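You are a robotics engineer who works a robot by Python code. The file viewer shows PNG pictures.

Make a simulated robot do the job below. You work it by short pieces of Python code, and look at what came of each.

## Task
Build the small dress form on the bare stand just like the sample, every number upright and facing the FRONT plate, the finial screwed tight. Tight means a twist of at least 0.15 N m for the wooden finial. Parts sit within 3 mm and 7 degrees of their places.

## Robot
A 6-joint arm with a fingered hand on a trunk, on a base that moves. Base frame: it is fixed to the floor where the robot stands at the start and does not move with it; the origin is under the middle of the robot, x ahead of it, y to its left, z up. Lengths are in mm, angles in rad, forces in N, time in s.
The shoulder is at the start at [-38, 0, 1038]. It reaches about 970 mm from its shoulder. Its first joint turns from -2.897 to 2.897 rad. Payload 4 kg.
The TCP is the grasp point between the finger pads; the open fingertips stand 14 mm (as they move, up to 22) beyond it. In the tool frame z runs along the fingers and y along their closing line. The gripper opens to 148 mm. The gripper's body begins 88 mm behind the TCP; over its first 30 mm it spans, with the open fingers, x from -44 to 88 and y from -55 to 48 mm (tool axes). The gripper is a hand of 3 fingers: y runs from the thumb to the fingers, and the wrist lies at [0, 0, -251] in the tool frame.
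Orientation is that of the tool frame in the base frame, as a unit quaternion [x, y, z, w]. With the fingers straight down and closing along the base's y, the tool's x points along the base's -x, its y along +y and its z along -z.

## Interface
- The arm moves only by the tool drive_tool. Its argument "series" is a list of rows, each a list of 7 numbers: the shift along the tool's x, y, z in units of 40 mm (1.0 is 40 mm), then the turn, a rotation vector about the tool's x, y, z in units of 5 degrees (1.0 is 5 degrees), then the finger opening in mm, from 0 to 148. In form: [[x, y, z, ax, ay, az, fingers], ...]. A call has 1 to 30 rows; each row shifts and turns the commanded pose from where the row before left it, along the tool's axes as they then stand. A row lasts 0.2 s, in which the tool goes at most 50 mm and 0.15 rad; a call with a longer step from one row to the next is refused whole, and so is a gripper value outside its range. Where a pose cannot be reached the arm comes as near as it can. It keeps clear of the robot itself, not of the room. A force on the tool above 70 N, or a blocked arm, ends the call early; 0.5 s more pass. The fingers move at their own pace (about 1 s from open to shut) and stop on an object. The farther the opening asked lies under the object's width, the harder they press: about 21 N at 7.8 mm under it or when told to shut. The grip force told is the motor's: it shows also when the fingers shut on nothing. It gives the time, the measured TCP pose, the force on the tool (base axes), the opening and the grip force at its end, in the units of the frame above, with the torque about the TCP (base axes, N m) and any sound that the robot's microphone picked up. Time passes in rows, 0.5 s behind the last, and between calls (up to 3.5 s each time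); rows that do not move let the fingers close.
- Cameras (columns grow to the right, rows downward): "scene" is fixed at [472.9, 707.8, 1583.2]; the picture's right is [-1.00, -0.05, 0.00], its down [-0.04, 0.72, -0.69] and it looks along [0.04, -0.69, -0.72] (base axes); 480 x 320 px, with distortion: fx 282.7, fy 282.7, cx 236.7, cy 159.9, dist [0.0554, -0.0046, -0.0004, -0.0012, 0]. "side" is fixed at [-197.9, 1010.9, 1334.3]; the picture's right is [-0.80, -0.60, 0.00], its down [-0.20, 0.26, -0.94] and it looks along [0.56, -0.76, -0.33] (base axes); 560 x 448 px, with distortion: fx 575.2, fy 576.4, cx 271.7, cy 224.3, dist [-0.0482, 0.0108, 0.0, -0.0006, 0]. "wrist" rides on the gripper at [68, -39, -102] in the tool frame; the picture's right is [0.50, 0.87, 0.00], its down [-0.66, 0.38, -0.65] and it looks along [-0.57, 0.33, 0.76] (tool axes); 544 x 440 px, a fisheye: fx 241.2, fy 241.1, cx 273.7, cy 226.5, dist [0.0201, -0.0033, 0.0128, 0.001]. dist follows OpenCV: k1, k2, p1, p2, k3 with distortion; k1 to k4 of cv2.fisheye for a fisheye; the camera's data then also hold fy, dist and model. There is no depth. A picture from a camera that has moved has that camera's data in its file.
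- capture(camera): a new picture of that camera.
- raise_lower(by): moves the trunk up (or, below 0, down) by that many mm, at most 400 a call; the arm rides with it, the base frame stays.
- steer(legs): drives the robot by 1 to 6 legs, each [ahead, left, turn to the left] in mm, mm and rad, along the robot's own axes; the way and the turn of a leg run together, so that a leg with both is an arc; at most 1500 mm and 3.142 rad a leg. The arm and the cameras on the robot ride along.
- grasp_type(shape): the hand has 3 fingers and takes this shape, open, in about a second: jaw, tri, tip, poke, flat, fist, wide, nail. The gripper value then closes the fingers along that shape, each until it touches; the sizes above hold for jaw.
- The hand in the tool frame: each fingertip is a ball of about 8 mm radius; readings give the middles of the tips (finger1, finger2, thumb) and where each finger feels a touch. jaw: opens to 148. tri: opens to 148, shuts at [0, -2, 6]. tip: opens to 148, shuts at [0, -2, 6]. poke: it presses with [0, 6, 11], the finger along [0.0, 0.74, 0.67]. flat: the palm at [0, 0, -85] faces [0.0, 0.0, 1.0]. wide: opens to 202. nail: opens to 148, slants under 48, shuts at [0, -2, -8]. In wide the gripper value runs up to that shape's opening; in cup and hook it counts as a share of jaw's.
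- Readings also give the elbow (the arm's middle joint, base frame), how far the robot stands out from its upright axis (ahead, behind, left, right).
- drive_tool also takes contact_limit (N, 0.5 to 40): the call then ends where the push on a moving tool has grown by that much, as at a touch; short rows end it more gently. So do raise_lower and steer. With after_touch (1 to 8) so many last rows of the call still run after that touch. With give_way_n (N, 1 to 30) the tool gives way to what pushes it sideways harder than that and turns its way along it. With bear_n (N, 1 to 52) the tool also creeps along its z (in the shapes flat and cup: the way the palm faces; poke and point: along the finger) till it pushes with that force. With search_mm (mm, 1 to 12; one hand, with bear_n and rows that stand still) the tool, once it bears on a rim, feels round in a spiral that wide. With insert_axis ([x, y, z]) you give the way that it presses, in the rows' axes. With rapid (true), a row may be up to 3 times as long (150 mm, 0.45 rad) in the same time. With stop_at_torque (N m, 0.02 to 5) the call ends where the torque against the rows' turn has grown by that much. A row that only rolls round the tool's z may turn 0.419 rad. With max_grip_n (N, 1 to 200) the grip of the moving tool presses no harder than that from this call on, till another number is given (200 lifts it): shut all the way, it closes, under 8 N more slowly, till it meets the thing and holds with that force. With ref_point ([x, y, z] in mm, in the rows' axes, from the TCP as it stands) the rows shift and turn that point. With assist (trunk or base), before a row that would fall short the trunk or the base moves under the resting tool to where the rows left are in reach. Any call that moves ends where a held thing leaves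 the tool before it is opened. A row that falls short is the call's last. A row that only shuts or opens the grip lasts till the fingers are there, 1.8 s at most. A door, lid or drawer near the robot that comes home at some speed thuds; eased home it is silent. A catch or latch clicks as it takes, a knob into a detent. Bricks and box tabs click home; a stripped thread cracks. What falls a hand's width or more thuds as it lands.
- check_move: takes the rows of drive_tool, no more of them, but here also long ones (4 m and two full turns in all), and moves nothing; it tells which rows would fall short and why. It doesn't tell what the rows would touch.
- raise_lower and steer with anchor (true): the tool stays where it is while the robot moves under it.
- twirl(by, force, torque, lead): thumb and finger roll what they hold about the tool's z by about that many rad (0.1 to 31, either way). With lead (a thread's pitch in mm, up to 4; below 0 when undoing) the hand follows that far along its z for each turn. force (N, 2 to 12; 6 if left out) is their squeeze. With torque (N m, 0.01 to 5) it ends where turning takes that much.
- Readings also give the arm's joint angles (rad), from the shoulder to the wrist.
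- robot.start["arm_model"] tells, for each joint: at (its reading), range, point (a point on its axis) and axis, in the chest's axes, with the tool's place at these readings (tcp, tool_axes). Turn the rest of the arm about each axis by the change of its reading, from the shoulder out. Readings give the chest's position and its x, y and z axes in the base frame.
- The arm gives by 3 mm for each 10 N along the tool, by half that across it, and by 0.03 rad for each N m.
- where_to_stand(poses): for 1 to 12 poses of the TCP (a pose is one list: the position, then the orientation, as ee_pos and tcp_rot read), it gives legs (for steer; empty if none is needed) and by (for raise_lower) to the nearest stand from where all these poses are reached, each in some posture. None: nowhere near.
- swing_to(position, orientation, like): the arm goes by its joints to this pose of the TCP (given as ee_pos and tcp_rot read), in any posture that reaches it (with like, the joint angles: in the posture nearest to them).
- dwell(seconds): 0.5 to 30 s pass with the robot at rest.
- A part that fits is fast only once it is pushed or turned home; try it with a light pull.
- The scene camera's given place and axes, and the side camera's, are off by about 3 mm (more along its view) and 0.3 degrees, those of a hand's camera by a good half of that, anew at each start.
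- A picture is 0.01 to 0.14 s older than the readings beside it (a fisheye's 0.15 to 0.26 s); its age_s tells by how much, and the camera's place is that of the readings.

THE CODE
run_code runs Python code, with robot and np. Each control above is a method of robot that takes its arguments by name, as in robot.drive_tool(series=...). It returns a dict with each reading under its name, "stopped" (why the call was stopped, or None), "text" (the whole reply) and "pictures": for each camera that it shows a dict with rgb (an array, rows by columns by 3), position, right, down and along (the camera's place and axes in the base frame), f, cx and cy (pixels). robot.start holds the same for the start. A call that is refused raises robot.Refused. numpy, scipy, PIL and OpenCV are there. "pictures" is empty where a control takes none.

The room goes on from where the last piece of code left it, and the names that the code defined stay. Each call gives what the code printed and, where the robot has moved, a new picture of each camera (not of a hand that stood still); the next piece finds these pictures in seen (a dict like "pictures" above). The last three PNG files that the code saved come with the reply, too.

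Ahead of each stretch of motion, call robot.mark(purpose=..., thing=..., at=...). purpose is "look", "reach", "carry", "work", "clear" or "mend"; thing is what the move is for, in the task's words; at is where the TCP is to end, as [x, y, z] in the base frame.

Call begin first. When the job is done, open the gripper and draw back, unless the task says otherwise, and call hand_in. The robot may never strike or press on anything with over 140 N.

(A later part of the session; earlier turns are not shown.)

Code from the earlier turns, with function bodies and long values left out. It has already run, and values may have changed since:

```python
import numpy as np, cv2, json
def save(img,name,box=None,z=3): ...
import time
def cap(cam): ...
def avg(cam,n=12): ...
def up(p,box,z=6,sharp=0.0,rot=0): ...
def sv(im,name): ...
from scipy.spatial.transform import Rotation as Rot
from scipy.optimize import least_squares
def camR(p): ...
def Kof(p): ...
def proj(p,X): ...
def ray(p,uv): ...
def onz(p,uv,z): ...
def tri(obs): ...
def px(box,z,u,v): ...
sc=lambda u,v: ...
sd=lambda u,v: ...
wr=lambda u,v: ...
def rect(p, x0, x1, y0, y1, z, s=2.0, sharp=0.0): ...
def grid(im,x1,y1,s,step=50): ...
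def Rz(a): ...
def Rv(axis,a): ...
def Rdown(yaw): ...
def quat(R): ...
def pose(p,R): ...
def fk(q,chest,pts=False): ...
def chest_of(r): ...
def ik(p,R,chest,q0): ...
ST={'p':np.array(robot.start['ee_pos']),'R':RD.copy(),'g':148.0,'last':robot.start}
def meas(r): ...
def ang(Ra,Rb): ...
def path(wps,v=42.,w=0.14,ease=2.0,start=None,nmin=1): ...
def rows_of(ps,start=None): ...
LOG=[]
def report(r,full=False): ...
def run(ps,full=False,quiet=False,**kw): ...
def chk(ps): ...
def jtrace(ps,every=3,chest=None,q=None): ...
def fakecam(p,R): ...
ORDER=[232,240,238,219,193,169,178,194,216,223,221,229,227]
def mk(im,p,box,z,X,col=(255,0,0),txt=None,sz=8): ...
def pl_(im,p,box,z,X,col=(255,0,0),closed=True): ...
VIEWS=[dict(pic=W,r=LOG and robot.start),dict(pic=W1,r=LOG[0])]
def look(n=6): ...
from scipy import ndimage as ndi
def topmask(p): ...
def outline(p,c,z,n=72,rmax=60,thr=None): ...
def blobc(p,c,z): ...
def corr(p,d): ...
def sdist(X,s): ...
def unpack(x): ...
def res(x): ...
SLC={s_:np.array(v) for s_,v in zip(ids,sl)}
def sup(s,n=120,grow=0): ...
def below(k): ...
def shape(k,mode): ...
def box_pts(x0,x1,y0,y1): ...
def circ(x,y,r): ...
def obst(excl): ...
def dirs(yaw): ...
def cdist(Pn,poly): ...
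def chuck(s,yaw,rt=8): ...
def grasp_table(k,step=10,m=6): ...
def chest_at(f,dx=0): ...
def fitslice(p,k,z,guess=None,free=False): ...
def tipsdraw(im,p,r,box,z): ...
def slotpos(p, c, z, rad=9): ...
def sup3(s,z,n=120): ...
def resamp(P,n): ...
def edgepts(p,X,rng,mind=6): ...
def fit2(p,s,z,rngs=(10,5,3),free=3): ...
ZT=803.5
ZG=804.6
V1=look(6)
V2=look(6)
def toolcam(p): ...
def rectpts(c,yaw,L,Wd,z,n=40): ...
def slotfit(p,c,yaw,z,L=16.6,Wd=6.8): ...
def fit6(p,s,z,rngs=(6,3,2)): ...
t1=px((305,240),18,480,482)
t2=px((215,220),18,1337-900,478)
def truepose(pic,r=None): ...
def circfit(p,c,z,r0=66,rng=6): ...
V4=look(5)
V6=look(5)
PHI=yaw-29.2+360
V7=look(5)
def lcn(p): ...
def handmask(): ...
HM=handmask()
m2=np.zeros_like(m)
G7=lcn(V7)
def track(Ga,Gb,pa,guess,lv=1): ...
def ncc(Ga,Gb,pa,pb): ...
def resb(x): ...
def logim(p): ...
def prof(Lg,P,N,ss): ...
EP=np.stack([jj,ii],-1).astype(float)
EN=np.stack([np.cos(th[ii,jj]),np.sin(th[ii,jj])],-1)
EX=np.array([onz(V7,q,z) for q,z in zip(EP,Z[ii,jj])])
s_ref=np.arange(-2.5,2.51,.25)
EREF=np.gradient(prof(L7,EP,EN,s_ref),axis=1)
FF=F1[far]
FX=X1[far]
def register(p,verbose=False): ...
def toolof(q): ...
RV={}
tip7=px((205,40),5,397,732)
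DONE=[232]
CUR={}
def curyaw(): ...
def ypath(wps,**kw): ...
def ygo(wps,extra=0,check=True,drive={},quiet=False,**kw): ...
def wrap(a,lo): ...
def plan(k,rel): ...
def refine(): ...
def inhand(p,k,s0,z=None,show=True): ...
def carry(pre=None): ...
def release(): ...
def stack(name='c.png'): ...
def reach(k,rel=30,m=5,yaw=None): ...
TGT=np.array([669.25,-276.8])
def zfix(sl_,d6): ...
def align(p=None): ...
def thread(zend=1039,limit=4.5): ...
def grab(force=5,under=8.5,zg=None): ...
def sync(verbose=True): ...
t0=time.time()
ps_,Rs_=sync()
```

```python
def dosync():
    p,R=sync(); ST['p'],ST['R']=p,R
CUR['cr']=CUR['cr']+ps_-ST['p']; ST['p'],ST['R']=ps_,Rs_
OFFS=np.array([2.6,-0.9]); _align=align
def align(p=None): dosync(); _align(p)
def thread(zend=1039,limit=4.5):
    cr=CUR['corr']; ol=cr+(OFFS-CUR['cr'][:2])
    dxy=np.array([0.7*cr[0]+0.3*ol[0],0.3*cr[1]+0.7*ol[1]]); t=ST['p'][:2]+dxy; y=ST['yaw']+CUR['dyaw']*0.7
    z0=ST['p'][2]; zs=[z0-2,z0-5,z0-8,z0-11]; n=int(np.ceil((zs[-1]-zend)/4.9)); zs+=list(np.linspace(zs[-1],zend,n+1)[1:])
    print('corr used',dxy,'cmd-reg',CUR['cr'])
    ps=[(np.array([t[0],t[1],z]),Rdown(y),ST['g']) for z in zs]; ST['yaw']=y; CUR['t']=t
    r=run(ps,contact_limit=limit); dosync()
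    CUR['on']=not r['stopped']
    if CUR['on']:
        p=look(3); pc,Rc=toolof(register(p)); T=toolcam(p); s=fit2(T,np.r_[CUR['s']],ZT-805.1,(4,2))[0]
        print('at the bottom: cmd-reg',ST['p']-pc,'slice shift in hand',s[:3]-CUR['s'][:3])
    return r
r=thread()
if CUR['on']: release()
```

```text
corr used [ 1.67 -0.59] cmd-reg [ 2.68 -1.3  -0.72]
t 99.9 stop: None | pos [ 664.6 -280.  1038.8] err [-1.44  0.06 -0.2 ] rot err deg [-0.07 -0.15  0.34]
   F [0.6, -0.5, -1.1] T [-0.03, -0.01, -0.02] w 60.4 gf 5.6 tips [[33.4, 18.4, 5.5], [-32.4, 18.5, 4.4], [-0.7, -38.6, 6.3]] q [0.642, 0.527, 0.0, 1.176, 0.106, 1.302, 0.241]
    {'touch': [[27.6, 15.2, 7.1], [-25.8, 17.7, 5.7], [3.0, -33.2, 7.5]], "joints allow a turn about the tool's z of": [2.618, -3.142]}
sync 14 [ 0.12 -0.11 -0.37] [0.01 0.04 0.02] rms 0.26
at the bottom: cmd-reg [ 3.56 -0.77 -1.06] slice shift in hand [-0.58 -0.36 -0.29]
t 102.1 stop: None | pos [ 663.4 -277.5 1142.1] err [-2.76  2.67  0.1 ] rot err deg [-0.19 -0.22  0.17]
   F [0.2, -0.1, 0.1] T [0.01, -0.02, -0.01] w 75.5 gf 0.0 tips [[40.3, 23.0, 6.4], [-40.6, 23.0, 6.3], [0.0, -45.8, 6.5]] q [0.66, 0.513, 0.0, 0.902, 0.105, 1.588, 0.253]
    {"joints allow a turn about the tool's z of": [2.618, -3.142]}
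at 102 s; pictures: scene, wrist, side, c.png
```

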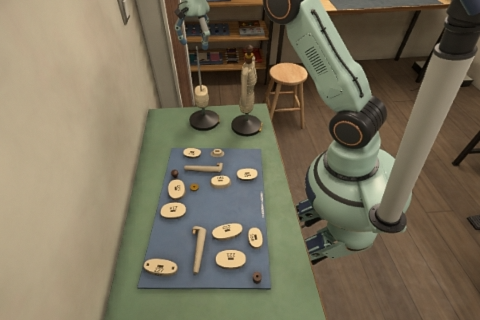

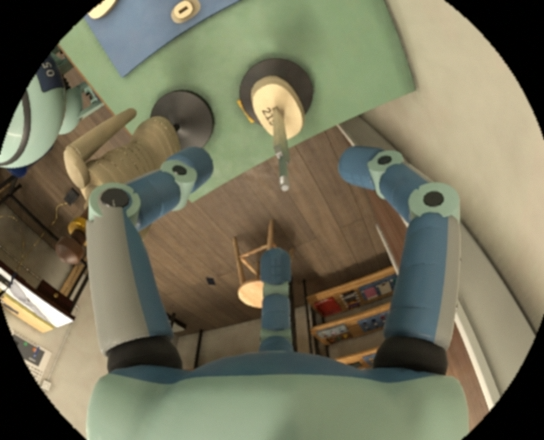

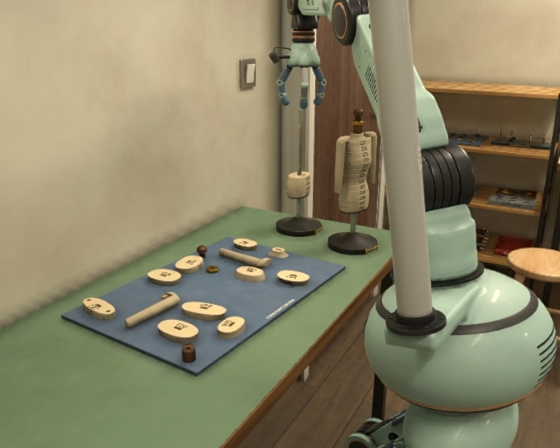

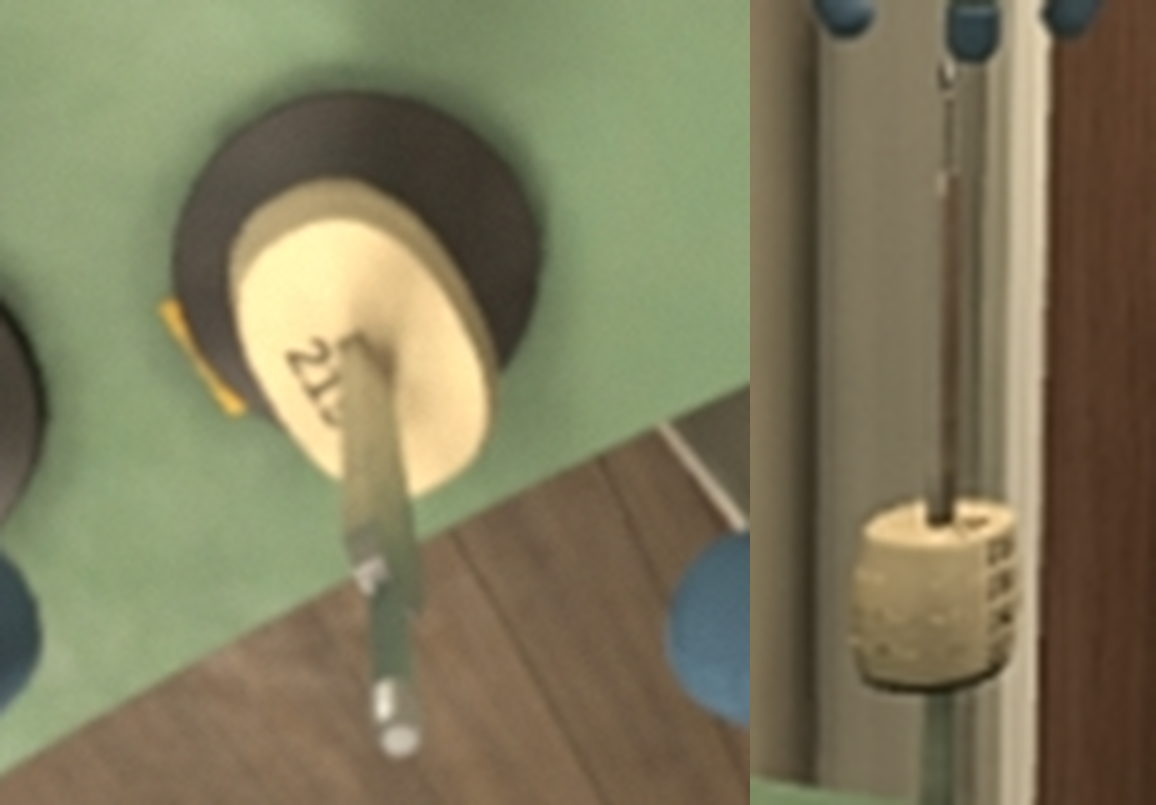

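```python
OFFS=np.array([2.8,-0.85])
reach(193)
```

```text
193 [563.87  71.18] 36.35410808105119 -52.95981668556283
t 105.3 stop: None | pos [561.8  71.2 829.6] err [-2.07  0.02  1.6 ] rot err deg [-0.31 -0.1   0.09]
   F [-0.1, 0.6, 0.1] T [0.01, -0.02, 0.01] w 66.9 gf 0.0 tips [[35.3, 21.0, 4.3], [-36.0, 20.6, 5.3], [0.2, -40.8, 5.3]] q [-0.031, 0.354, 0.0, 2.192, -0.023, 0.424, -0.592]
    {"joints allow a turn about the tool's z of": [3.491, -2.443]}
fit [560.11  78.37 -83.57] 0.34 115 shift [-3.14  2.2  -0.62] size [-0.65 -0.6 ]
at 105 s; pictures: scene, wrist, side, a.png
```

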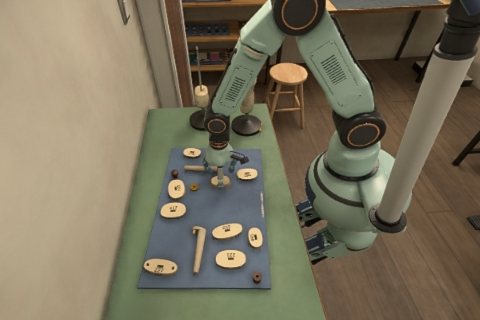

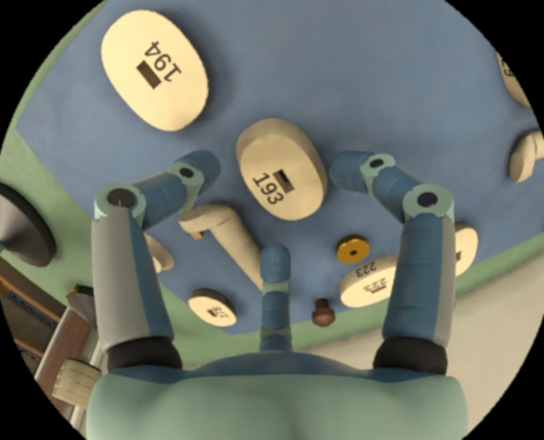

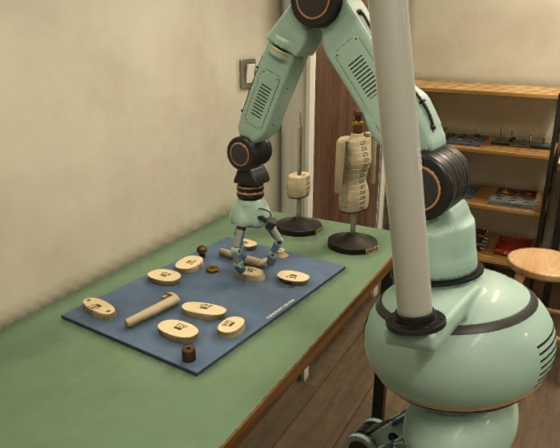

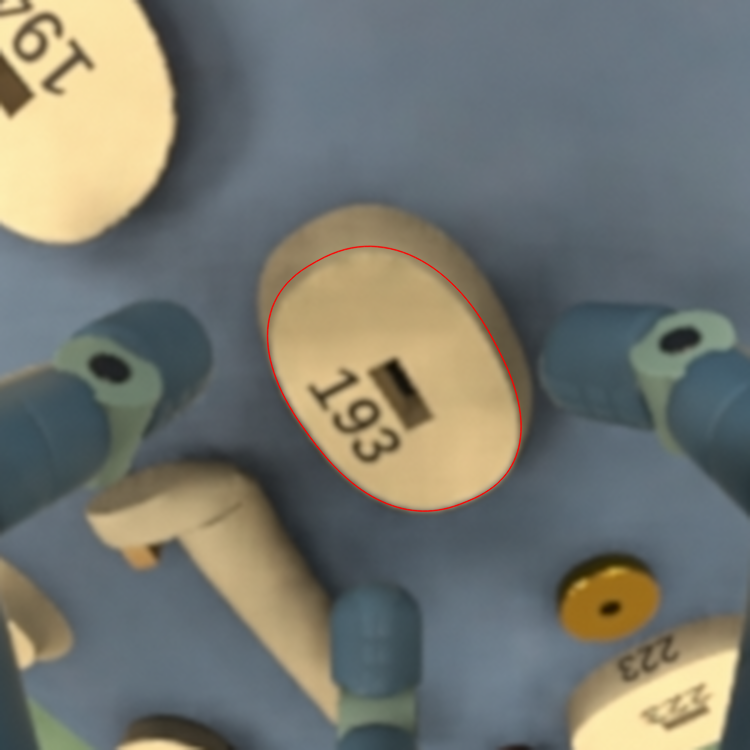

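```python
PB1=VIEWS[-1]['pic']
def resize(wt=0.7):
    k=CUR['k']; s5=fit2(CUR['pic'],CUR['fit'],ZT,(3,),free=5)[0]; SLC[k][3:5]+=wt*(s5[3:5]+0.15-SLC[k][3:5])
resize(); grab(zg=804.2)
if CUR['held']: carry()
```

```text
t 108.2 stop: None | pos [561.4  72.9 805.2] err [-0.53  0.03  1.  ] rot err deg [-0.21 -0.15  0.09]
   F [0.8, -0.2, 1.4] T [0.02, -0.02, 0.01] w 52.6 gf 5.2 tips [[28.9, 17.0, 6.1], [-29.0, 15.7, 5.1], [0.1, -32.8, 4.8]] q [-0.033, 0.414, 0.0, 2.197, -0.026, 0.36, -0.578]
    {'mean force': [0.03, -0.08, 0.46], 'touch': [[24.2, 14.1, 8.1], [-22.8, 16.7, 7.2], [3.5, -27.7, 6.5]], "joints allow a turn about the tool's z of": [3.491, -2.443]}
in hand [ -5.4    2.76 -28.66  32.07  21.45] 0.09 120 | 6dof [ -1.61 -28.64  -0.22   0.02] | slot [ -5.61   2.88 -28.43  16.55   6.52] off [-0.23  0.  ]
held True
t 112.2 stop: None | pos [ 665.2 -278.5 1140.1] err [-0.64  0.25 -0.9 ] rot err deg [-0.22 -0.07 -0.05]
   F [0.0, 0.7, 0.5] T [0.0, -0.01, 0.02] w 52.1 gf 5.2 tips [[28.9, 17.0, 6.1], [-28.6, 16.7, 5.9], [0.1, -32.8, 4.8]] q [0.656, 0.52, 0.0, 0.894, 0.099, 1.592, 0.279]
    {'touch': [[24.6, 14.7, 6.7], [-22.9, 16.1, 7.3], [3.0, -27.1, 7.1]], "joints allow a turn about the tool's z of": [2.618, -3.142]}
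18 rows
sync 14 [-0.45 -0.05  0.23] [-0.02 -0.   -0.02] rms 0.29
in hand [ -5.97   2.78 -28.27  31.77  21.22] 0.26 120 | 6dof [ -1.96 -29.19  -0.03   1.3 ] | slot [ -6.18   3.04 -28.83  16.36   6.54] off [-0.3   0.13]
moved in hand [-0.58  0.16 -0.39] dz -0.35 tilt [0.18 1.27]
   reg 1201 71 [-1.9  -0.03 -1.19 -0.08  0.01  0.17] sd [0.1  0.07 0.06]
slot bottom [ 670.07 -275.98 1124.58] corr [-0.82 -0.82] dyaw 0.28 cmd-reg [ 2.03 -1.52 -0.26] fine True
at 112 s; pictures: scene, wrist, side, b.png
```

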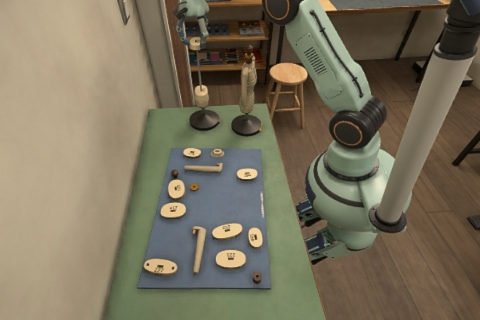

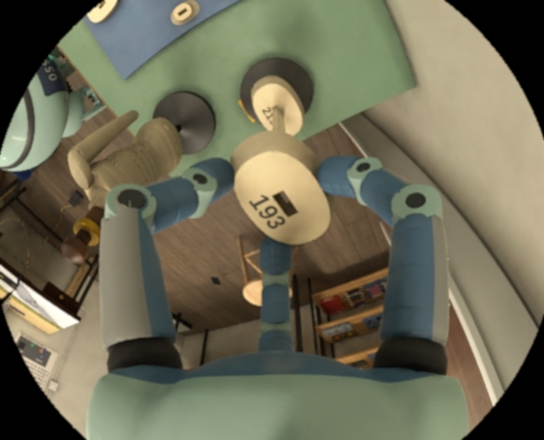

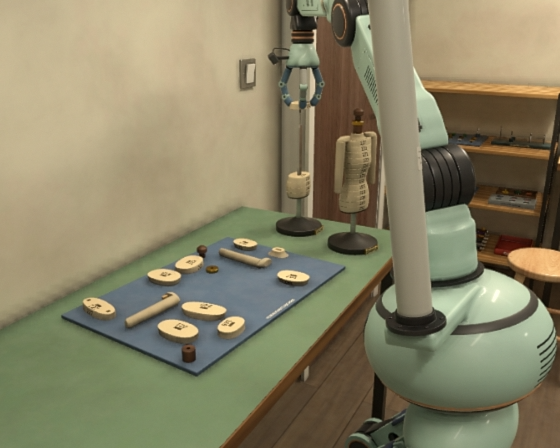

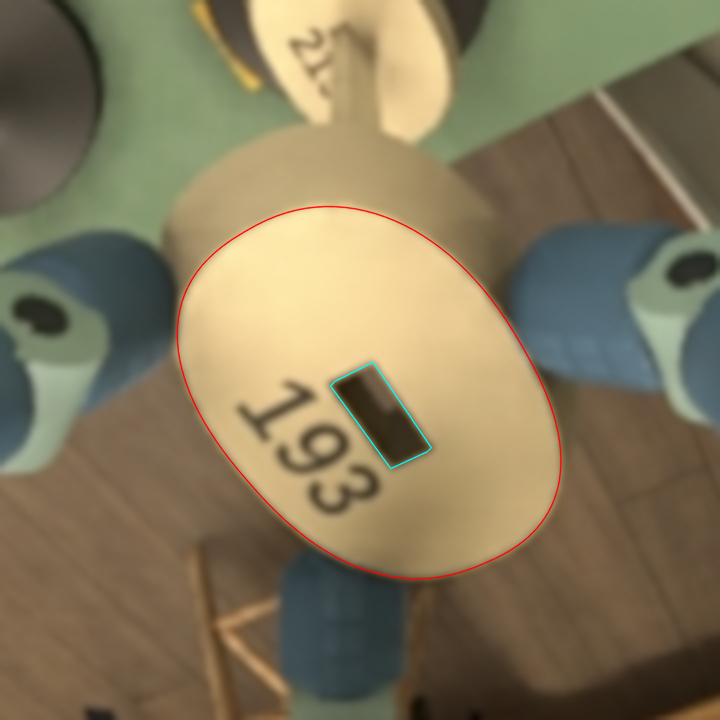

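```python
r=thread()
if CUR['on']: release()
def clear3(k,rel,m=4.5):
    ob=obst(k); s=shape(k,'mid'); yaw=s[2]+rel; c,r_,an=chuck(s,yaw); Dv=dirs(yaw); out=[]
    for i in range(3):
        best=99
        for sl in np.arange(0,22,2.):
            th=np.radians(42); P=c+Dv[i]*(r_+m+sl*np.sin(th)); h=10+sl*np.cos(th)-15.4
            best=min(best,np.hypot(cdist(P[None],ob)[0][0],max(h,0))-8)
        out.append(round(best,1))
    return out
sav=list(DONE)
for k in ORDER[5:]:
    print(k,{rel:clear3(k,rel) for rel in (30,0,60,90)}); DONE.append(k)
DONE[:]=sav
```

```text
corr used [-0.59 -0.35] cmd-reg [ 2.03 -1.52 -0.26]
t 115.8 stop: stopped in row 16: the held thing left the tool; the commanded pose is now the measured one | pos [ 666.9 -280.  1080.1] err [ 2.09 -0.85 41.1 ] rot err deg [-0.25  0.03  0.12]
   F [1.1, -0.1, -0.1] T [-0.01, 0.03, 0.02] w 46.3 gf 0.0 tips [[27.3, 16.0, 6.2], [-26.5, 16.2, 6.4], [-0.2, -30.8, 6.3]] q [0.648, 0.513, 0.0, 1.08, 0.099, 1.412, 0.262]
    {"joints allow a turn about the tool's z of": [2.618, -3.142], 'heard': 'thud', 'stopped in row 16': 'the held thing left the tool; the commanded pose is now the measured one'}
sync 14 [-1.68  0.3   0.57] [0.04 0.01 0.03] rms 0.28
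169 {30: [np.float64(67.0), np.float64(6.3), np.float64(0.5)], 0: [np.float64(70.9), np.float64(13.8), np.float64(27.9)], 60: [np.float64(62.3), np.float64(31.0), np.float64(-2.7)], 90: [np.float64(51.0), np.float64(58.0), np.float64(8.2)]}
178 {30: [np.float64(63.6), np.float64(26.3), np.float64(39.8)], 0: [np.float64(48.9), np.float64(15.4), np.float64(67.2)], 60: [np.float64(75.6), np.float64(10.4), np.float64(18.1)], 90: [np.float64(87.4), np.float64(20.1), np.float64(14.1)]}
194 {30: [np.float64(70.6), np.float64(85.7), np.float64(5.5)], 0: [np.float64(80.8), np.float64(63.2), np.float64(4.2)], 60: [np.float64(57.4), 99, np.float64(33.4)], 90: [np.float64(32.3), np.float64(96.4), np.float64(49.9)]}
216 {30: [np.float64(58.7), np.float64(28.7), np.float64(22.0)], 0: [np.float64(75.1), np.float64(3.0), np.float64(49.8)], 60: [np.float64(38.1), np.float64(57.8), np.float64(-2.0)], 90: [np.float64(21.0), np.float64(75.7), np.float64(-5.8)]}
223 {30: [np.float64(56.2), np.float64(14.9), np.float64(25.7)], 0: [np.float64(43.6), np.float64(3.1), np.float64(55.4)], 60: [np.float64(68.4), np.float64(-6.8), np.float64(-0.9)], 90: [np.float64(73.4), np.float64(17.7), np.float64(-6.8)]}
221 {30: [np.float64(52.9), np.float64(20.5), np.float64(39.5)], 0: [np.float64(60.5), np.float64(6.4), np.float64(33.1)], 60: [np.float64(35.7), np.float64(9.8), np.float64(14.1)], 90: [np.float64(10.2), np.float64(27.4), np.float64(7.2)]}
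229 {30: [np.float64(68.7), np.float64(5.6), np.float64(88.3)], 0: [np.float64(62.8), np.float64(43.2), 99], 60: [np.float64(71.8), np.float64(-3.1), np.float64(54.3)], 90: [99, np.float64(23.2), np.float64(50.8)]}
227 {30: [np.float64(76.9), np.float64(45.7), 99], 0: [np.float64(73.5), np.float64(87.8), 99], 60: [np.float64(74.7), np.float64(10.7), np.float64(83.6)], 90: [99, np.float64(32.1), np.float64(86.7)]}
at 116 s; pictures: scene, wrist, side
```

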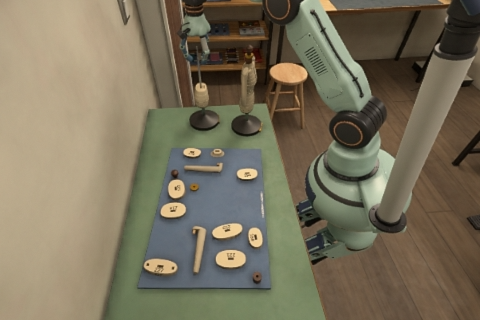

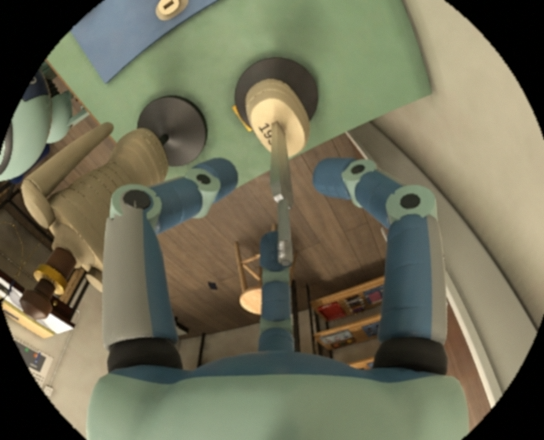

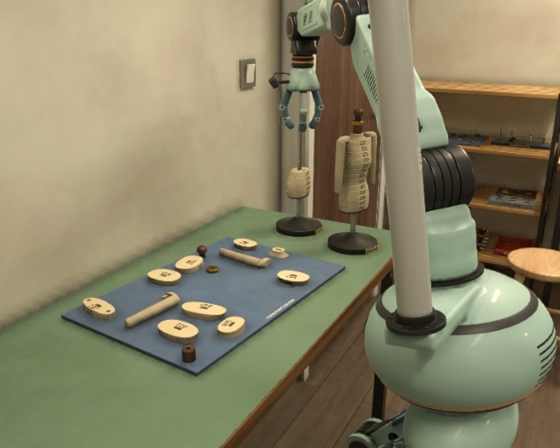

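```python
t=ST['p'][:2].copy(); ST['yaw']=curyaw()
robot.mark(purpose='clear',thing='slice 193',at=[t[0],t[1],1142])
r=run(path([([t[0],t[1],1142],Rdown(ST['yaw']),62)],v=42)); DONE.append(193); stack()
p=look(4); q=register(p)
for z in (957,960,963): print(z,fit2(q,np.r_[TGT,PHI,SLC[193][3:]],z,(5,3),free=5))
```

```text
t 116.8 stop: None | pos [ 664.9 -278.7 1144. ] err [-0.32  1.    2.  ] rot err deg [-0.25  0.03 -0.03]
   F [0.6, -0.9, 0.9] T [0.01, 0.0, 0.02] w 61.0 gf 0.1 tips [[34.2, 18.7, 5.7], [-33.8, 20.0, 5.9], [0.0, -39.1, 5.7]] q [0.66, 0.522, 0.0, 0.885, 0.099, 1.597, 0.269]
    {"joints allow a turn about the tool's z of": [2.618, -3.142]}
957 (array([ 668.42, -275.4 ,  188.94,   32.08,   21.58,    2.36]), 0.1, 110)
960 (array([ 668.68, -274.68,  188.95,   31.74,   21.36,    2.36]), 0.1, 110)
963 (array([ 668.94, -273.95,  188.95,   31.41,   21.13,    2.36]), 0.1, 110)
at 117 s; pictures: scene, wrist, side, c.png
```

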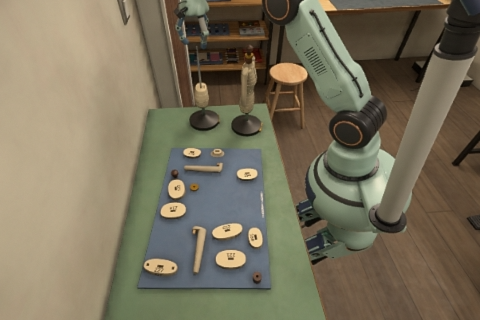

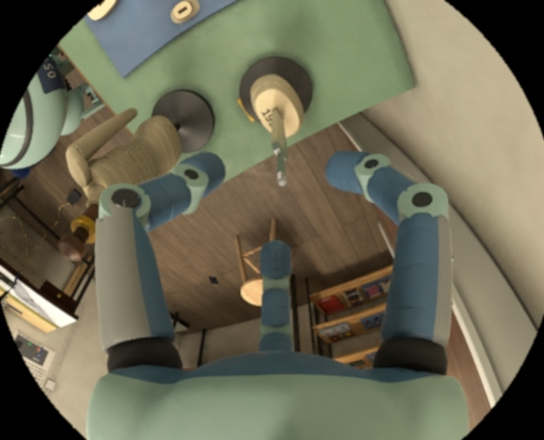

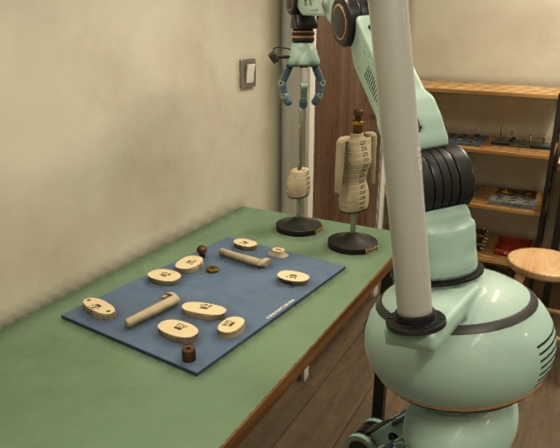

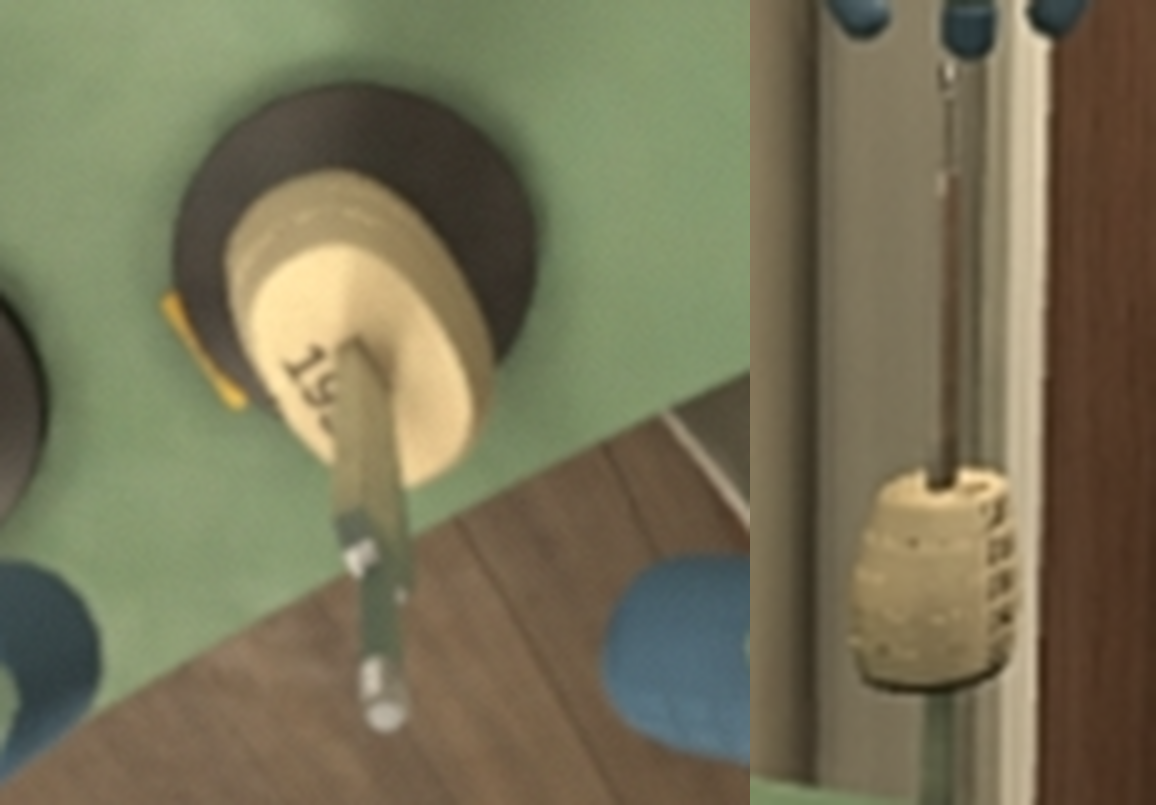

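```python
yy,xx=np.mgrid[:440,:544]; RAY7=ray(V7,np.stack([xx,yy],-1).astype(float)); P7=V7['position']
tpl=np.where(RAY7[...,2]<-0.15,(786-P7[2])/np.minimum(RAY7[...,2],-0.15),3000); XPL=P7+RAY7*tpl[...,None]
from scipy.interpolate import NearestNDInterpolator
dfar=ndi.gaussian_filter(NearestNDInterpolator(FF,np.linalg.norm(FX-P7,axis=1))(xx,yy),12); XFAR=P7+RAY7*dfar[...,None]
HMe=cv2.erode(HM,np.ones((5,5),np.uint8)); HMe[:3]=0; HMe[:,:3]=0; HMe[:,-3:]=0
m2d=m2.copy(); HMv=HMe|m2d
def warp(p,q,XX):
    uv=proj(q,XX).astype(np.float32); return {'f32':cv2.remap(p['f32'],uv[...,0],uv[...,1],cv2.INTER_CUBIC,borderMode=cv2.BORDER_REPLICATE).clip(0,255)},uv
def visible(uv):
    ok=(uv[:,0]>2)&(uv[:,0]<541)&(uv[:,1]>2)&(uv[:,1]<437); u=np.clip(uv,0,[543,439]).astype(int); return ok&(HMv[u[:,1],u[:,0]]>0)
def at(uvmap,P): return np.stack([ndi.map_coordinates(uvmap[...,k],[P[:,1],P[:,0]],order=1,mode='nearest') for k in range(2)],-1).astype(float)
def register2(p,verbose=False):
    d=np.zeros(6)
    for it in range(2):
        q=corr(p,d); wa,ua=warp(p,q,XPL); wb,ub=warp(p,q,XFAR); Lg=logim(wa); G=lcn(wb)
        ss=np.arange(-5,5.01,.25); g=np.gradient(prof(Lg,EP,EN,ss),axis=1); nr=len(s_ref)
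        cc=np.stack([(g[:,k:k+nr]*EREF).sum((1,2))/np.sqrt((g[:,k:k+nr]**2).sum((1,2))*(EREF**2).sum((1,2))+1e-12) for k in range(len(ss)-nr+1)],1)
        k=np.clip(cc.argmax(1),1,cc.shape[1]-2); i=np.arange(len(k)); dd=0.5*(cc[i,k-1]-cc[i,k+1])/(cc[i,k-1]-2*cc[i,k]+cc[i,k+1]-1e-9)
        Pm=EP+EN*((k+np.clip(dd,-1,1))*.25-2.5)[:,None]; obs=at(ua,Pm); tn=at(ua,Pm+np.stack([-EN[:,1],EN[:,0]],-1))-obs
        Nn=np.stack([tn[:,1],-tn[:,0]],-1); Nn/=np.linalg.norm(Nn,axis=1,keepdims=True)+1e-9; oke=(cc[i,k]>0.93)&visible(obs)
        pb,st=track(G7,G,FF,FF,1); pb=np.clip(pb,0,[543,439]); of=at(ub,pb); okf=st&(ncc(G7,G,FF,pb)>0.8)&visible(of)
        def f(d):
            q=corr(p,d)
            return np.r_[((proj(q,EX[oke])-obs[oke])*Nn[oke]).sum(1)/0.2,(proj(q,FX[okf])-of[okf]).ravel()/0.2,d/[2,2,2,.3,.3,.3]]
        so=least_squares(f,d,loss='cauchy'); d=so.x
    if verbose: print('   reg2',oke.sum(),okf.sum(),d,'sd',np.sqrt(np.diag(np.linalg.inv(so.jac.T@so.jac)))[:3])
    return corr(p,d)
for nm,p in (('V1',V1),('V2',V2),('V4',V4),('V6',V6)):
    q=register2(p,True); print(nm,toolof(q)[0]); RV[nm+'b']=q
TIP7=np.array([669.29,-275.9,1120.2])
print(proj(RV['V1b'],TIP7)-t1,proj(RV['V2b'],TIP7)-t2)
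print(tri([(RV['V7'],tip7),(RV['V1b'],t1),(RV['V2b'],t2)]))
```

```text
reg2 607 25 [ 2.33  3.28 -3.07 -0.27  0.29  0.39] sd [0.53 0.31 0.21]
V1 [ 604.45 -197.8  1156.25]
   reg2 951 71 [-4.04  0.86 -1.93 -0.09  0.06  0.14] sd [0.18 0.13 0.09]
V2 [ 715.82 -233.34 1149.7 ]
   reg2 1158 71 [-1.86  1.09 -1.57 -0.07  0.22  0.14] sd [0.1  0.08 0.07]
V4 [ 661.68 -278.45 1134.47]
   reg2 930 43 [-3.03  1.18 -2.01 -0.13  0.14  0.03] sd [0.15 0.08 0.06]
V6 [ 661.53 -278.36 1040.53]
[-1.69 -0.45] [0.69 0.18]
(array([ 669.82, -274.29, 1122.12]), [array([ 0.09, -0.8 ]), array([-0.22,  0.08]), array([0.09, 0.41])])
at 117 s; pictures: none, as the robot has not moved
```

```python
for k in (229,221,169):
    for v in VIEWS:
        p=v['pic']; X=sup3(SLC[k],ZT,24); uv=proj(p,X); dist=np.linalg.norm(p['position']-X.mean(0))
        if dist<300 and v['r']['time_s']>9:
            u=np.clip(uv,0,[543,439]).astype(int); vis_=((uv[:,1]>3)&(uv[:,0]<540)&(HM[u[:,1],u[:,0]]>0)).mean()
            if vis_>0.6:
                f=fit2(p,SLC[k],ZT,(5,3)); print(k,v['r']['time_s'],round(dist),round(vis_,2),f[0][:3]-SLC[k][:3],f[1:])
for rel in (18,21,24,27,30): print(rel,clear3(169,rel,3.5),chuck(shape(169,'mid'),SLC[169][2]+rel)[2])
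```

```text
221 86.2 255 1.0 [-2.4  -2.64 -0.11] (0.18, 120)
221 88.8 248 0.67 [-1.52 -1.36 -1.35] (0.19, 88)
169 65.3 282 1.0 [-0.25 -2.57  1.12] (0.12, 120)
169 67.9 274 1.0 [-0.57 -4.53  1.25] (0.11, 120)
18 [np.float64(67.2), np.float64(7.1), np.float64(11.4)] [ 10.52 -28.41  13.22]
21 [np.float64(66.9), np.float64(6.5), np.float64(8.5)] [  8.96 -28.4   16.08]
24 [np.float64(66.6), np.float64(6.3), np.float64(5.7)] [  4.97 -27.07  19.02]
27 [np.float64(66.3), np.float64(6.4), np.float64(3.1)] [  3.03 -25.41  21.84]
30 [np.float64(66.0), np.float64(6.9), np.float64(0.9)] [ -0.01 -23.59  23.6 ]
at 117 s; pictures: none, as the robot has not moved
```

```python
SLC[169][:3]+=[-0.3,-1.5,0.8]
reach(169,rel=24,m=3.5)
p=CUR['pic']
for k in (229,221):
    f=fit2(p,SLC[k],ZT,(8,4,3)); print(k,f[0][:3]-SLC[k][:3],f[1:]); CUR[k]=f
```

```text
169 [441.08 287.3 ] 33.72998383453275 35.27232769278942
t 122.1 stop: None | pos [440.5 287.5 827.7] err [-0.58  0.2  -0.3 ] rot err deg [0. 0. 0.]
   F [-0.6, 0.1, 0.8] T [0.0, -0.01, -0.01] w 58.9 gf 0.1 tips [[32.3, 18.0, 5.5], [-32.2, 17.4, 5.9], [0.0, -36.7, 6.2]] q [-0.695, 0.34, 0.0, 2.321, -0.305, 0.367, -1.21]
    {"joints allow a turn about the tool's z of": [4.189, -1.745]}
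fit [434.35 287.55  10.3 ] 0.32 120 shift [-1.88 -1.2  -0.97] size [-0.52 -0.25]
229 [-2.54 -2.2   0.38] (0.1, 48)
221 [-3.2  -2.77 -0.59] (0.18, 81)
at 122 s; pictures: scene, wrist, side, a.png
```

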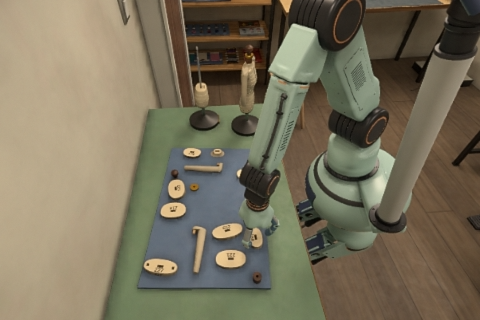

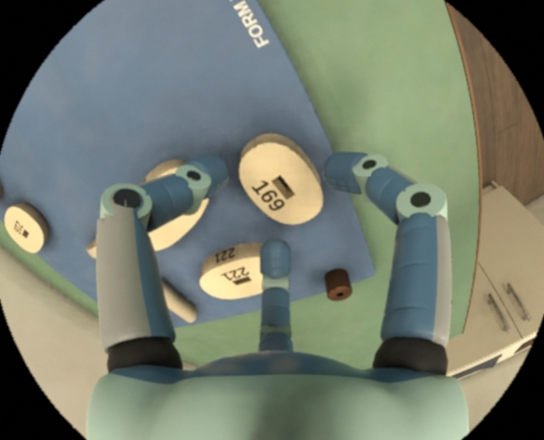

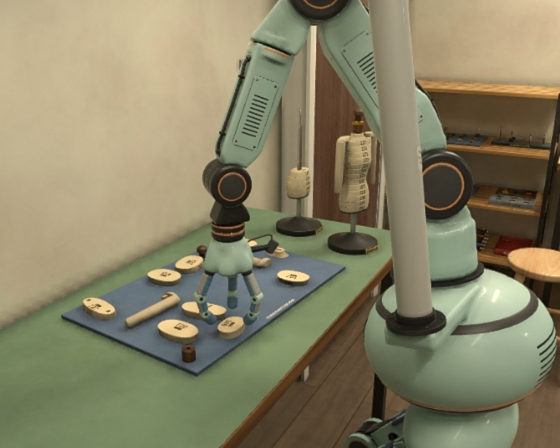

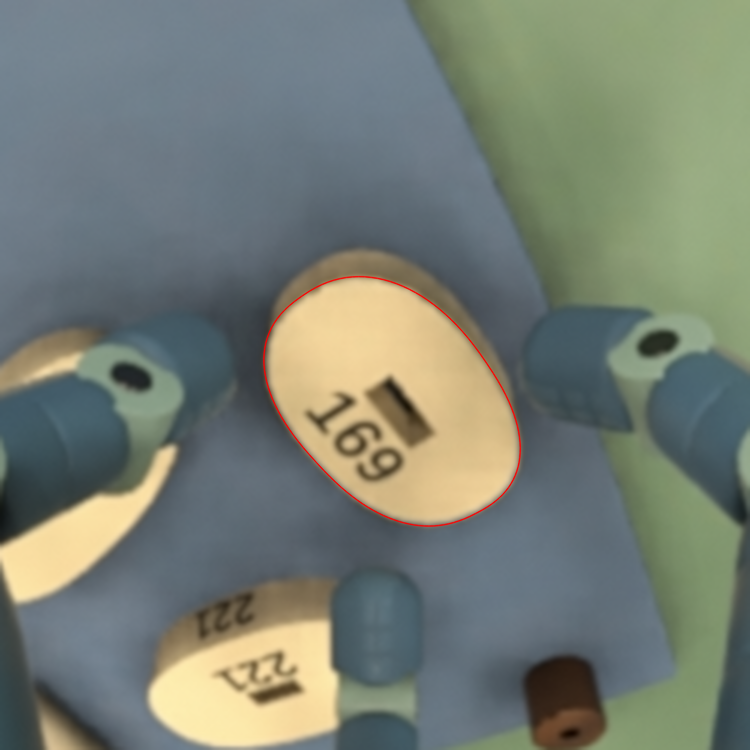

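```python
for k in (229,221): SLC[k][:3]=CUR[k][0][:3]
def grab(force=5,under=8.5,zg=None):
    k=CUR['k']; assert CUR['ok']; SLC[k][:3]=CUR['fit'][:3]
    c0,r_,yaw=plan(k,CUR['rel']); yaw=ST['yaw']+((yaw-ST['yaw']+180)%360-180); g=CUR['g']; w=2*(r_-8)
    c=c0+0.8*(ST['p']-toolof(CUR['pic'])[0])[:2]
    ps,y=ypath([([*c,818],yaw,g),([*c,zg or ZG],yaw,g)],v=12); ST['yaw']=y
    n=max(1,int((g-(w-under))/4.2)); ps+=[(ps[-1][0],ps[-1][1],float(x)) for x in list(np.linspace(g,w-under,n+1)[1:])+[w-under]*2]
    r=run(ps,max_grip_n=force)
    p=look(4); s0=np.r_[Rz(-yaw)[:2,:2]@(SLC[k][:2]-c0),SLC[k][2]-yaw]
    CUR['s'],CUR['slot'],CUR['d6']=inhand(p,k,s0)
    CUR['held']=len(r.get('touch',[]))==3 and r['grasp_force']>3.5 and abs(CUR['slot'][3]-16.6)<0.6 and abs(r['gripper_width']-(w-3))<3.5
    print('held',CUR['held'])
_reg=register
def register(p,verbose=False): return register2(p,verbose)
resize(); grab()
if CUR['held']: carry()
```

```text
t 124.7 stop: None | pos [440.9 286.5 805.9] err [0.32 0.01 1.3 ] rot err deg [-0.03  0.11 -0.11]
   F [-0.5, -0.5, -0.2] T [0.02, -0.02, 0.0] w 50.5 gf 4.7 tips [[27.2, 16.7, 4.9], [-26.4, 14.6, 4.1], [0.6, -32.2, 4.5]] q [-0.686, 0.403, 0.0, 2.321, -0.361, 0.305, -1.14]
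    {'mean force': [-0.1, 0.02, -0.14], 'touch': [[21.7, 13.8, 6.3], [-19.3, 15.8, 5.2], [1.2, -24.9, 4.2]], "joints allow a turn about the tool's z of": [4.189, -1.92]}
in hand [ -4.37   4.34 -20.26  31.49  20.92] 0.2 120 | 6dof [ -0.91 -20.27  -0.27  -0.09] | slot [ -4.81   4.59 -20.09  16.77   6.72] off [-0.5   0.08]
held True
t 130.4 stop: None | pos [ 664.5 -274.3 1140.1] err [-1.12  1.65 -0.9 ] rot err deg [ 0.06 -0.22 -0.27]
   F [-0.8, 0.8, -0.8] T [0.04, 0.04, -0.01] w 48.2 gf 4.9 tips [[27.2, 16.7, 4.9], [-26.3, 15.8, 5.3], [-0.3, -31.8, 5.9]] q [0.653, 0.508, 0.0, 0.918, 0.103, 1.578, 0.428]
    {'touch': [[21.5, 13.6, 6.6], [-20.2, 16.5, 4.7], [2.0, -25.1, 6.2]], "joints allow a turn about the tool's z of": [2.443, -3.316]}
27 rows
sync 14 [-0.5   0.05 -0.39] [-0.03 -0.03 -0.16] rms 0.26
in hand [ -4.6    4.78 -19.33  31.25  20.65] 0.12 117 | 6dof [ -1.59 -19.81  -0.02   0.77] | slot [ -5.11   5.02 -19.13  16.54   6.52] off [-0.57  0.05]
moved in hand [-0.3   0.42  0.97] dz -0.68 tilt [0.25 0.86]
   reg2 1088 39 [-1.97  1.22 -1.07 -0.07  0.2   0.19] sd [0.14 0.1  0.09]
slot bottom [ 669.96 -275.4  1123.78] corr [-0.71 -1.4 ] dyaw -0.68 cmd-reg [ 2.13 -2.27  0.17] fine True
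at 130 s; pictures: scene, wrist, side, b.png
```

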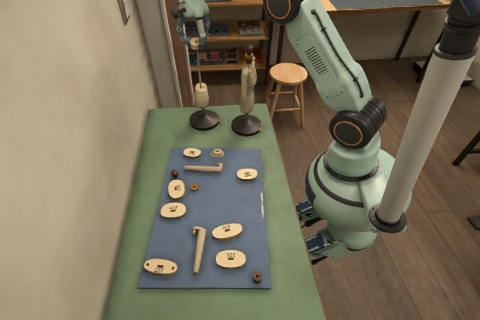

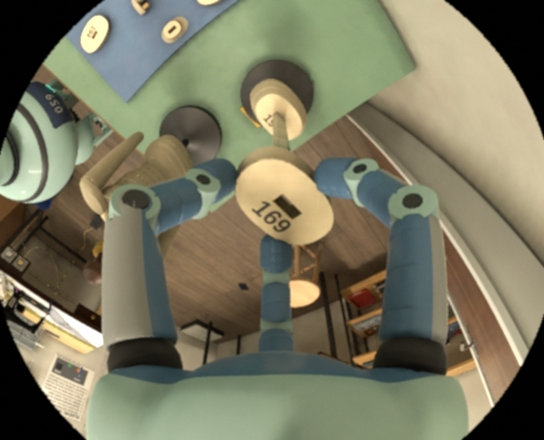

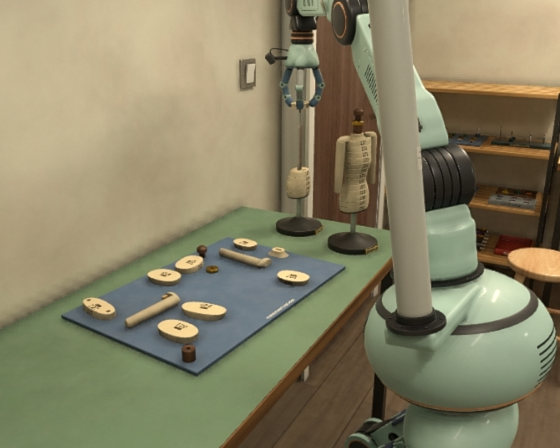

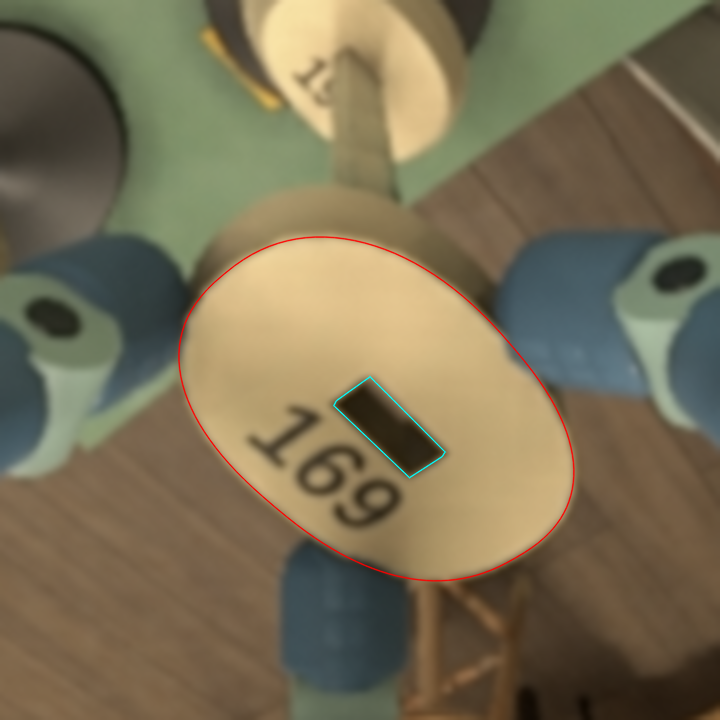

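```python
CUR['dyaw']-=0.4
r=thread()
if CUR['on']: release()
```

```text
corr used [-0.51 -0.41] cmd-reg [ 2.13 -2.27  0.17]
t 135.5 stop: None | pos [ 664.1 -275.7 1037.5] err [-0.51  0.61 -1.5 ] rot err deg [-0.19 -0.17  0.37]
   F [0.5, -0.5, -0.6] T [0.01, 0.0, -0.01] w 48.0 gf 5.0 tips [[27.0, 16.5, 6.3], [-26.3, 15.8, 5.3], [-0.3, -31.8, 5.9]] q [0.635, 0.515, 0.0, 1.197, 0.105, 1.29, 0.422]
    {'touch': [[22.4, 13.3, 6.5], [-20.0, 15.3, 5.9], [1.8, -25.2, 5.9]], "joints allow a turn about the tool's z of": [2.443, -3.316]}
sync 14 [ 0.04 -0.04 -0.61] [-0.02  0.07 -0.01] rms 0.27
at the bottom: cmd-reg [ 3.94 -1.51 -0.31] slice shift in hand [-0.32  0.15  0.3 ]
t 137.8 stop: None | pos [ 664.9 -276.1 1140.3] err [ 0.25  0.25 -1.7 ] rot err deg [-0.17 -0.24  0.39]
   F [0.1, 0.2, -0.7] T [-0.03, 0.03, 0.06] w 63.8 gf 0.1 tips [[34.8, 18.8, 6.5], [-34.1, 20.2, 5.0], [0.1, -40.1, 6.5]] q [0.654, 0.506, 0.0, 0.915, 0.103, 1.581, 0.433]
    {"joints allow a turn about the tool's z of": [2.443, -3.316]}
at 138 s; pictures: scene, wrist, side, c.png
```

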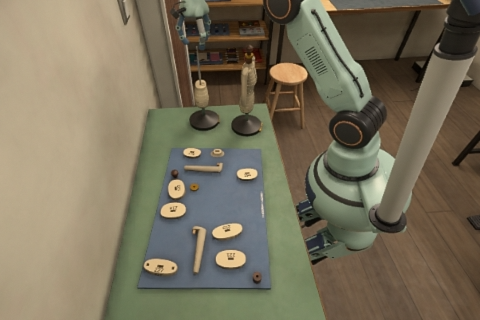

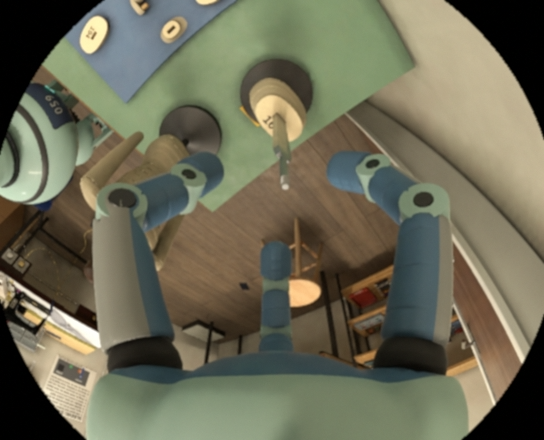

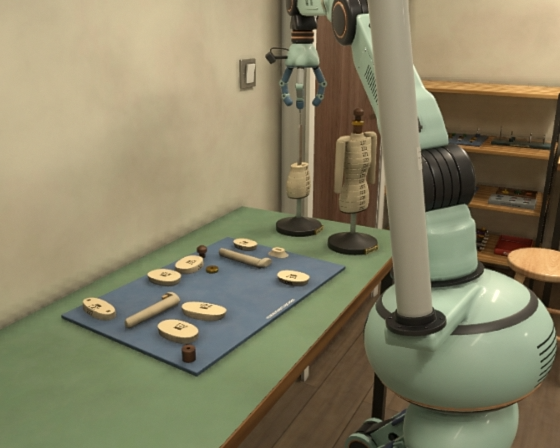

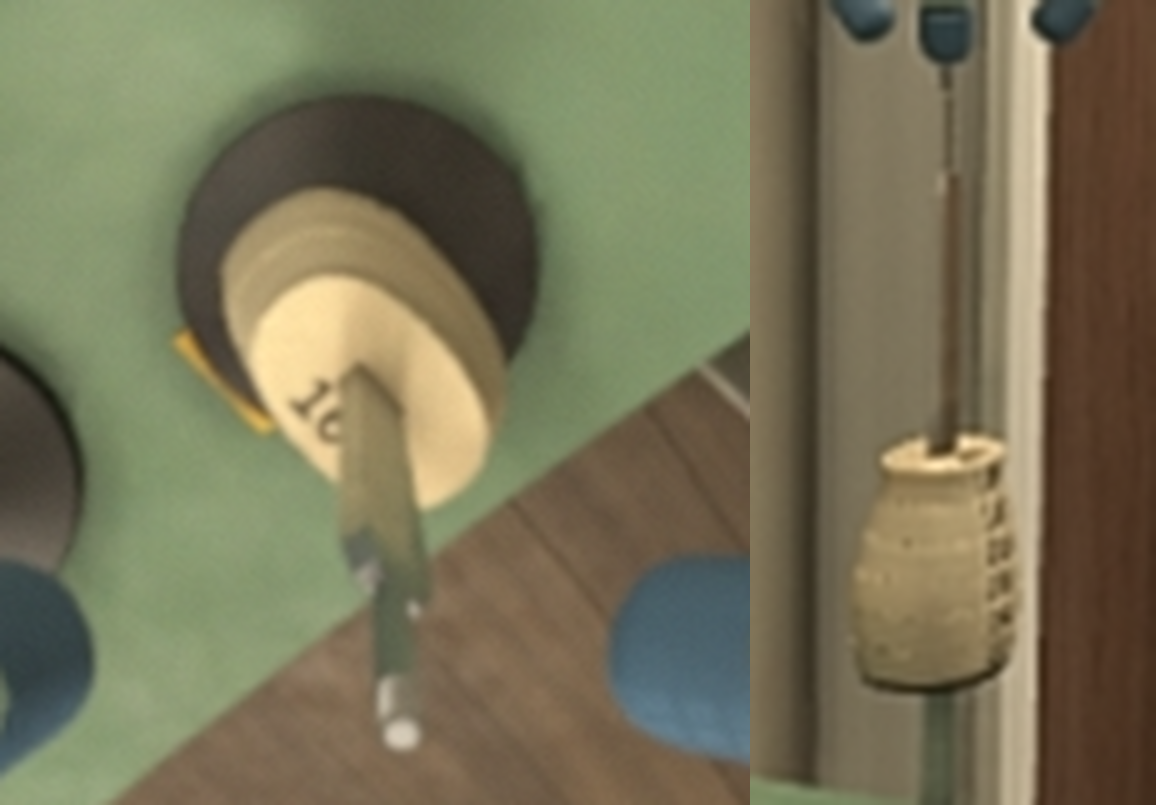

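```python
reach(178)
```

```text
178 [687.63 -53.72] 34.75318622969807 -244.41837780053646
t 141.0 stop: None | pos [689.2 -55.2 828.2] err [ 1.57 -1.48  0.2 ] rot err deg [-0.25  0.03  0.15]
   F [0.6, -1.2, -0.5] T [0.0, 0.0, -0.01] w 63.8 gf 0.1 tips [[34.8, 18.8, 6.5], [-34.1, 20.2, 5.0], [0.1, -40.1, 6.5]] q [0.22, 0.592, 0.0, 1.688, 0.054, 0.695, 2.438]
    {"joints allow a turn about the tool's z of": [0.524, -5.411]}
fit [688.96 -60.29  84.7 ] 0.47 120 shift [ 1.72 -1.69 -0.89] size [-0.49 -0.58]
at 141 s; pictures: scene, wrist, side, a.png
```

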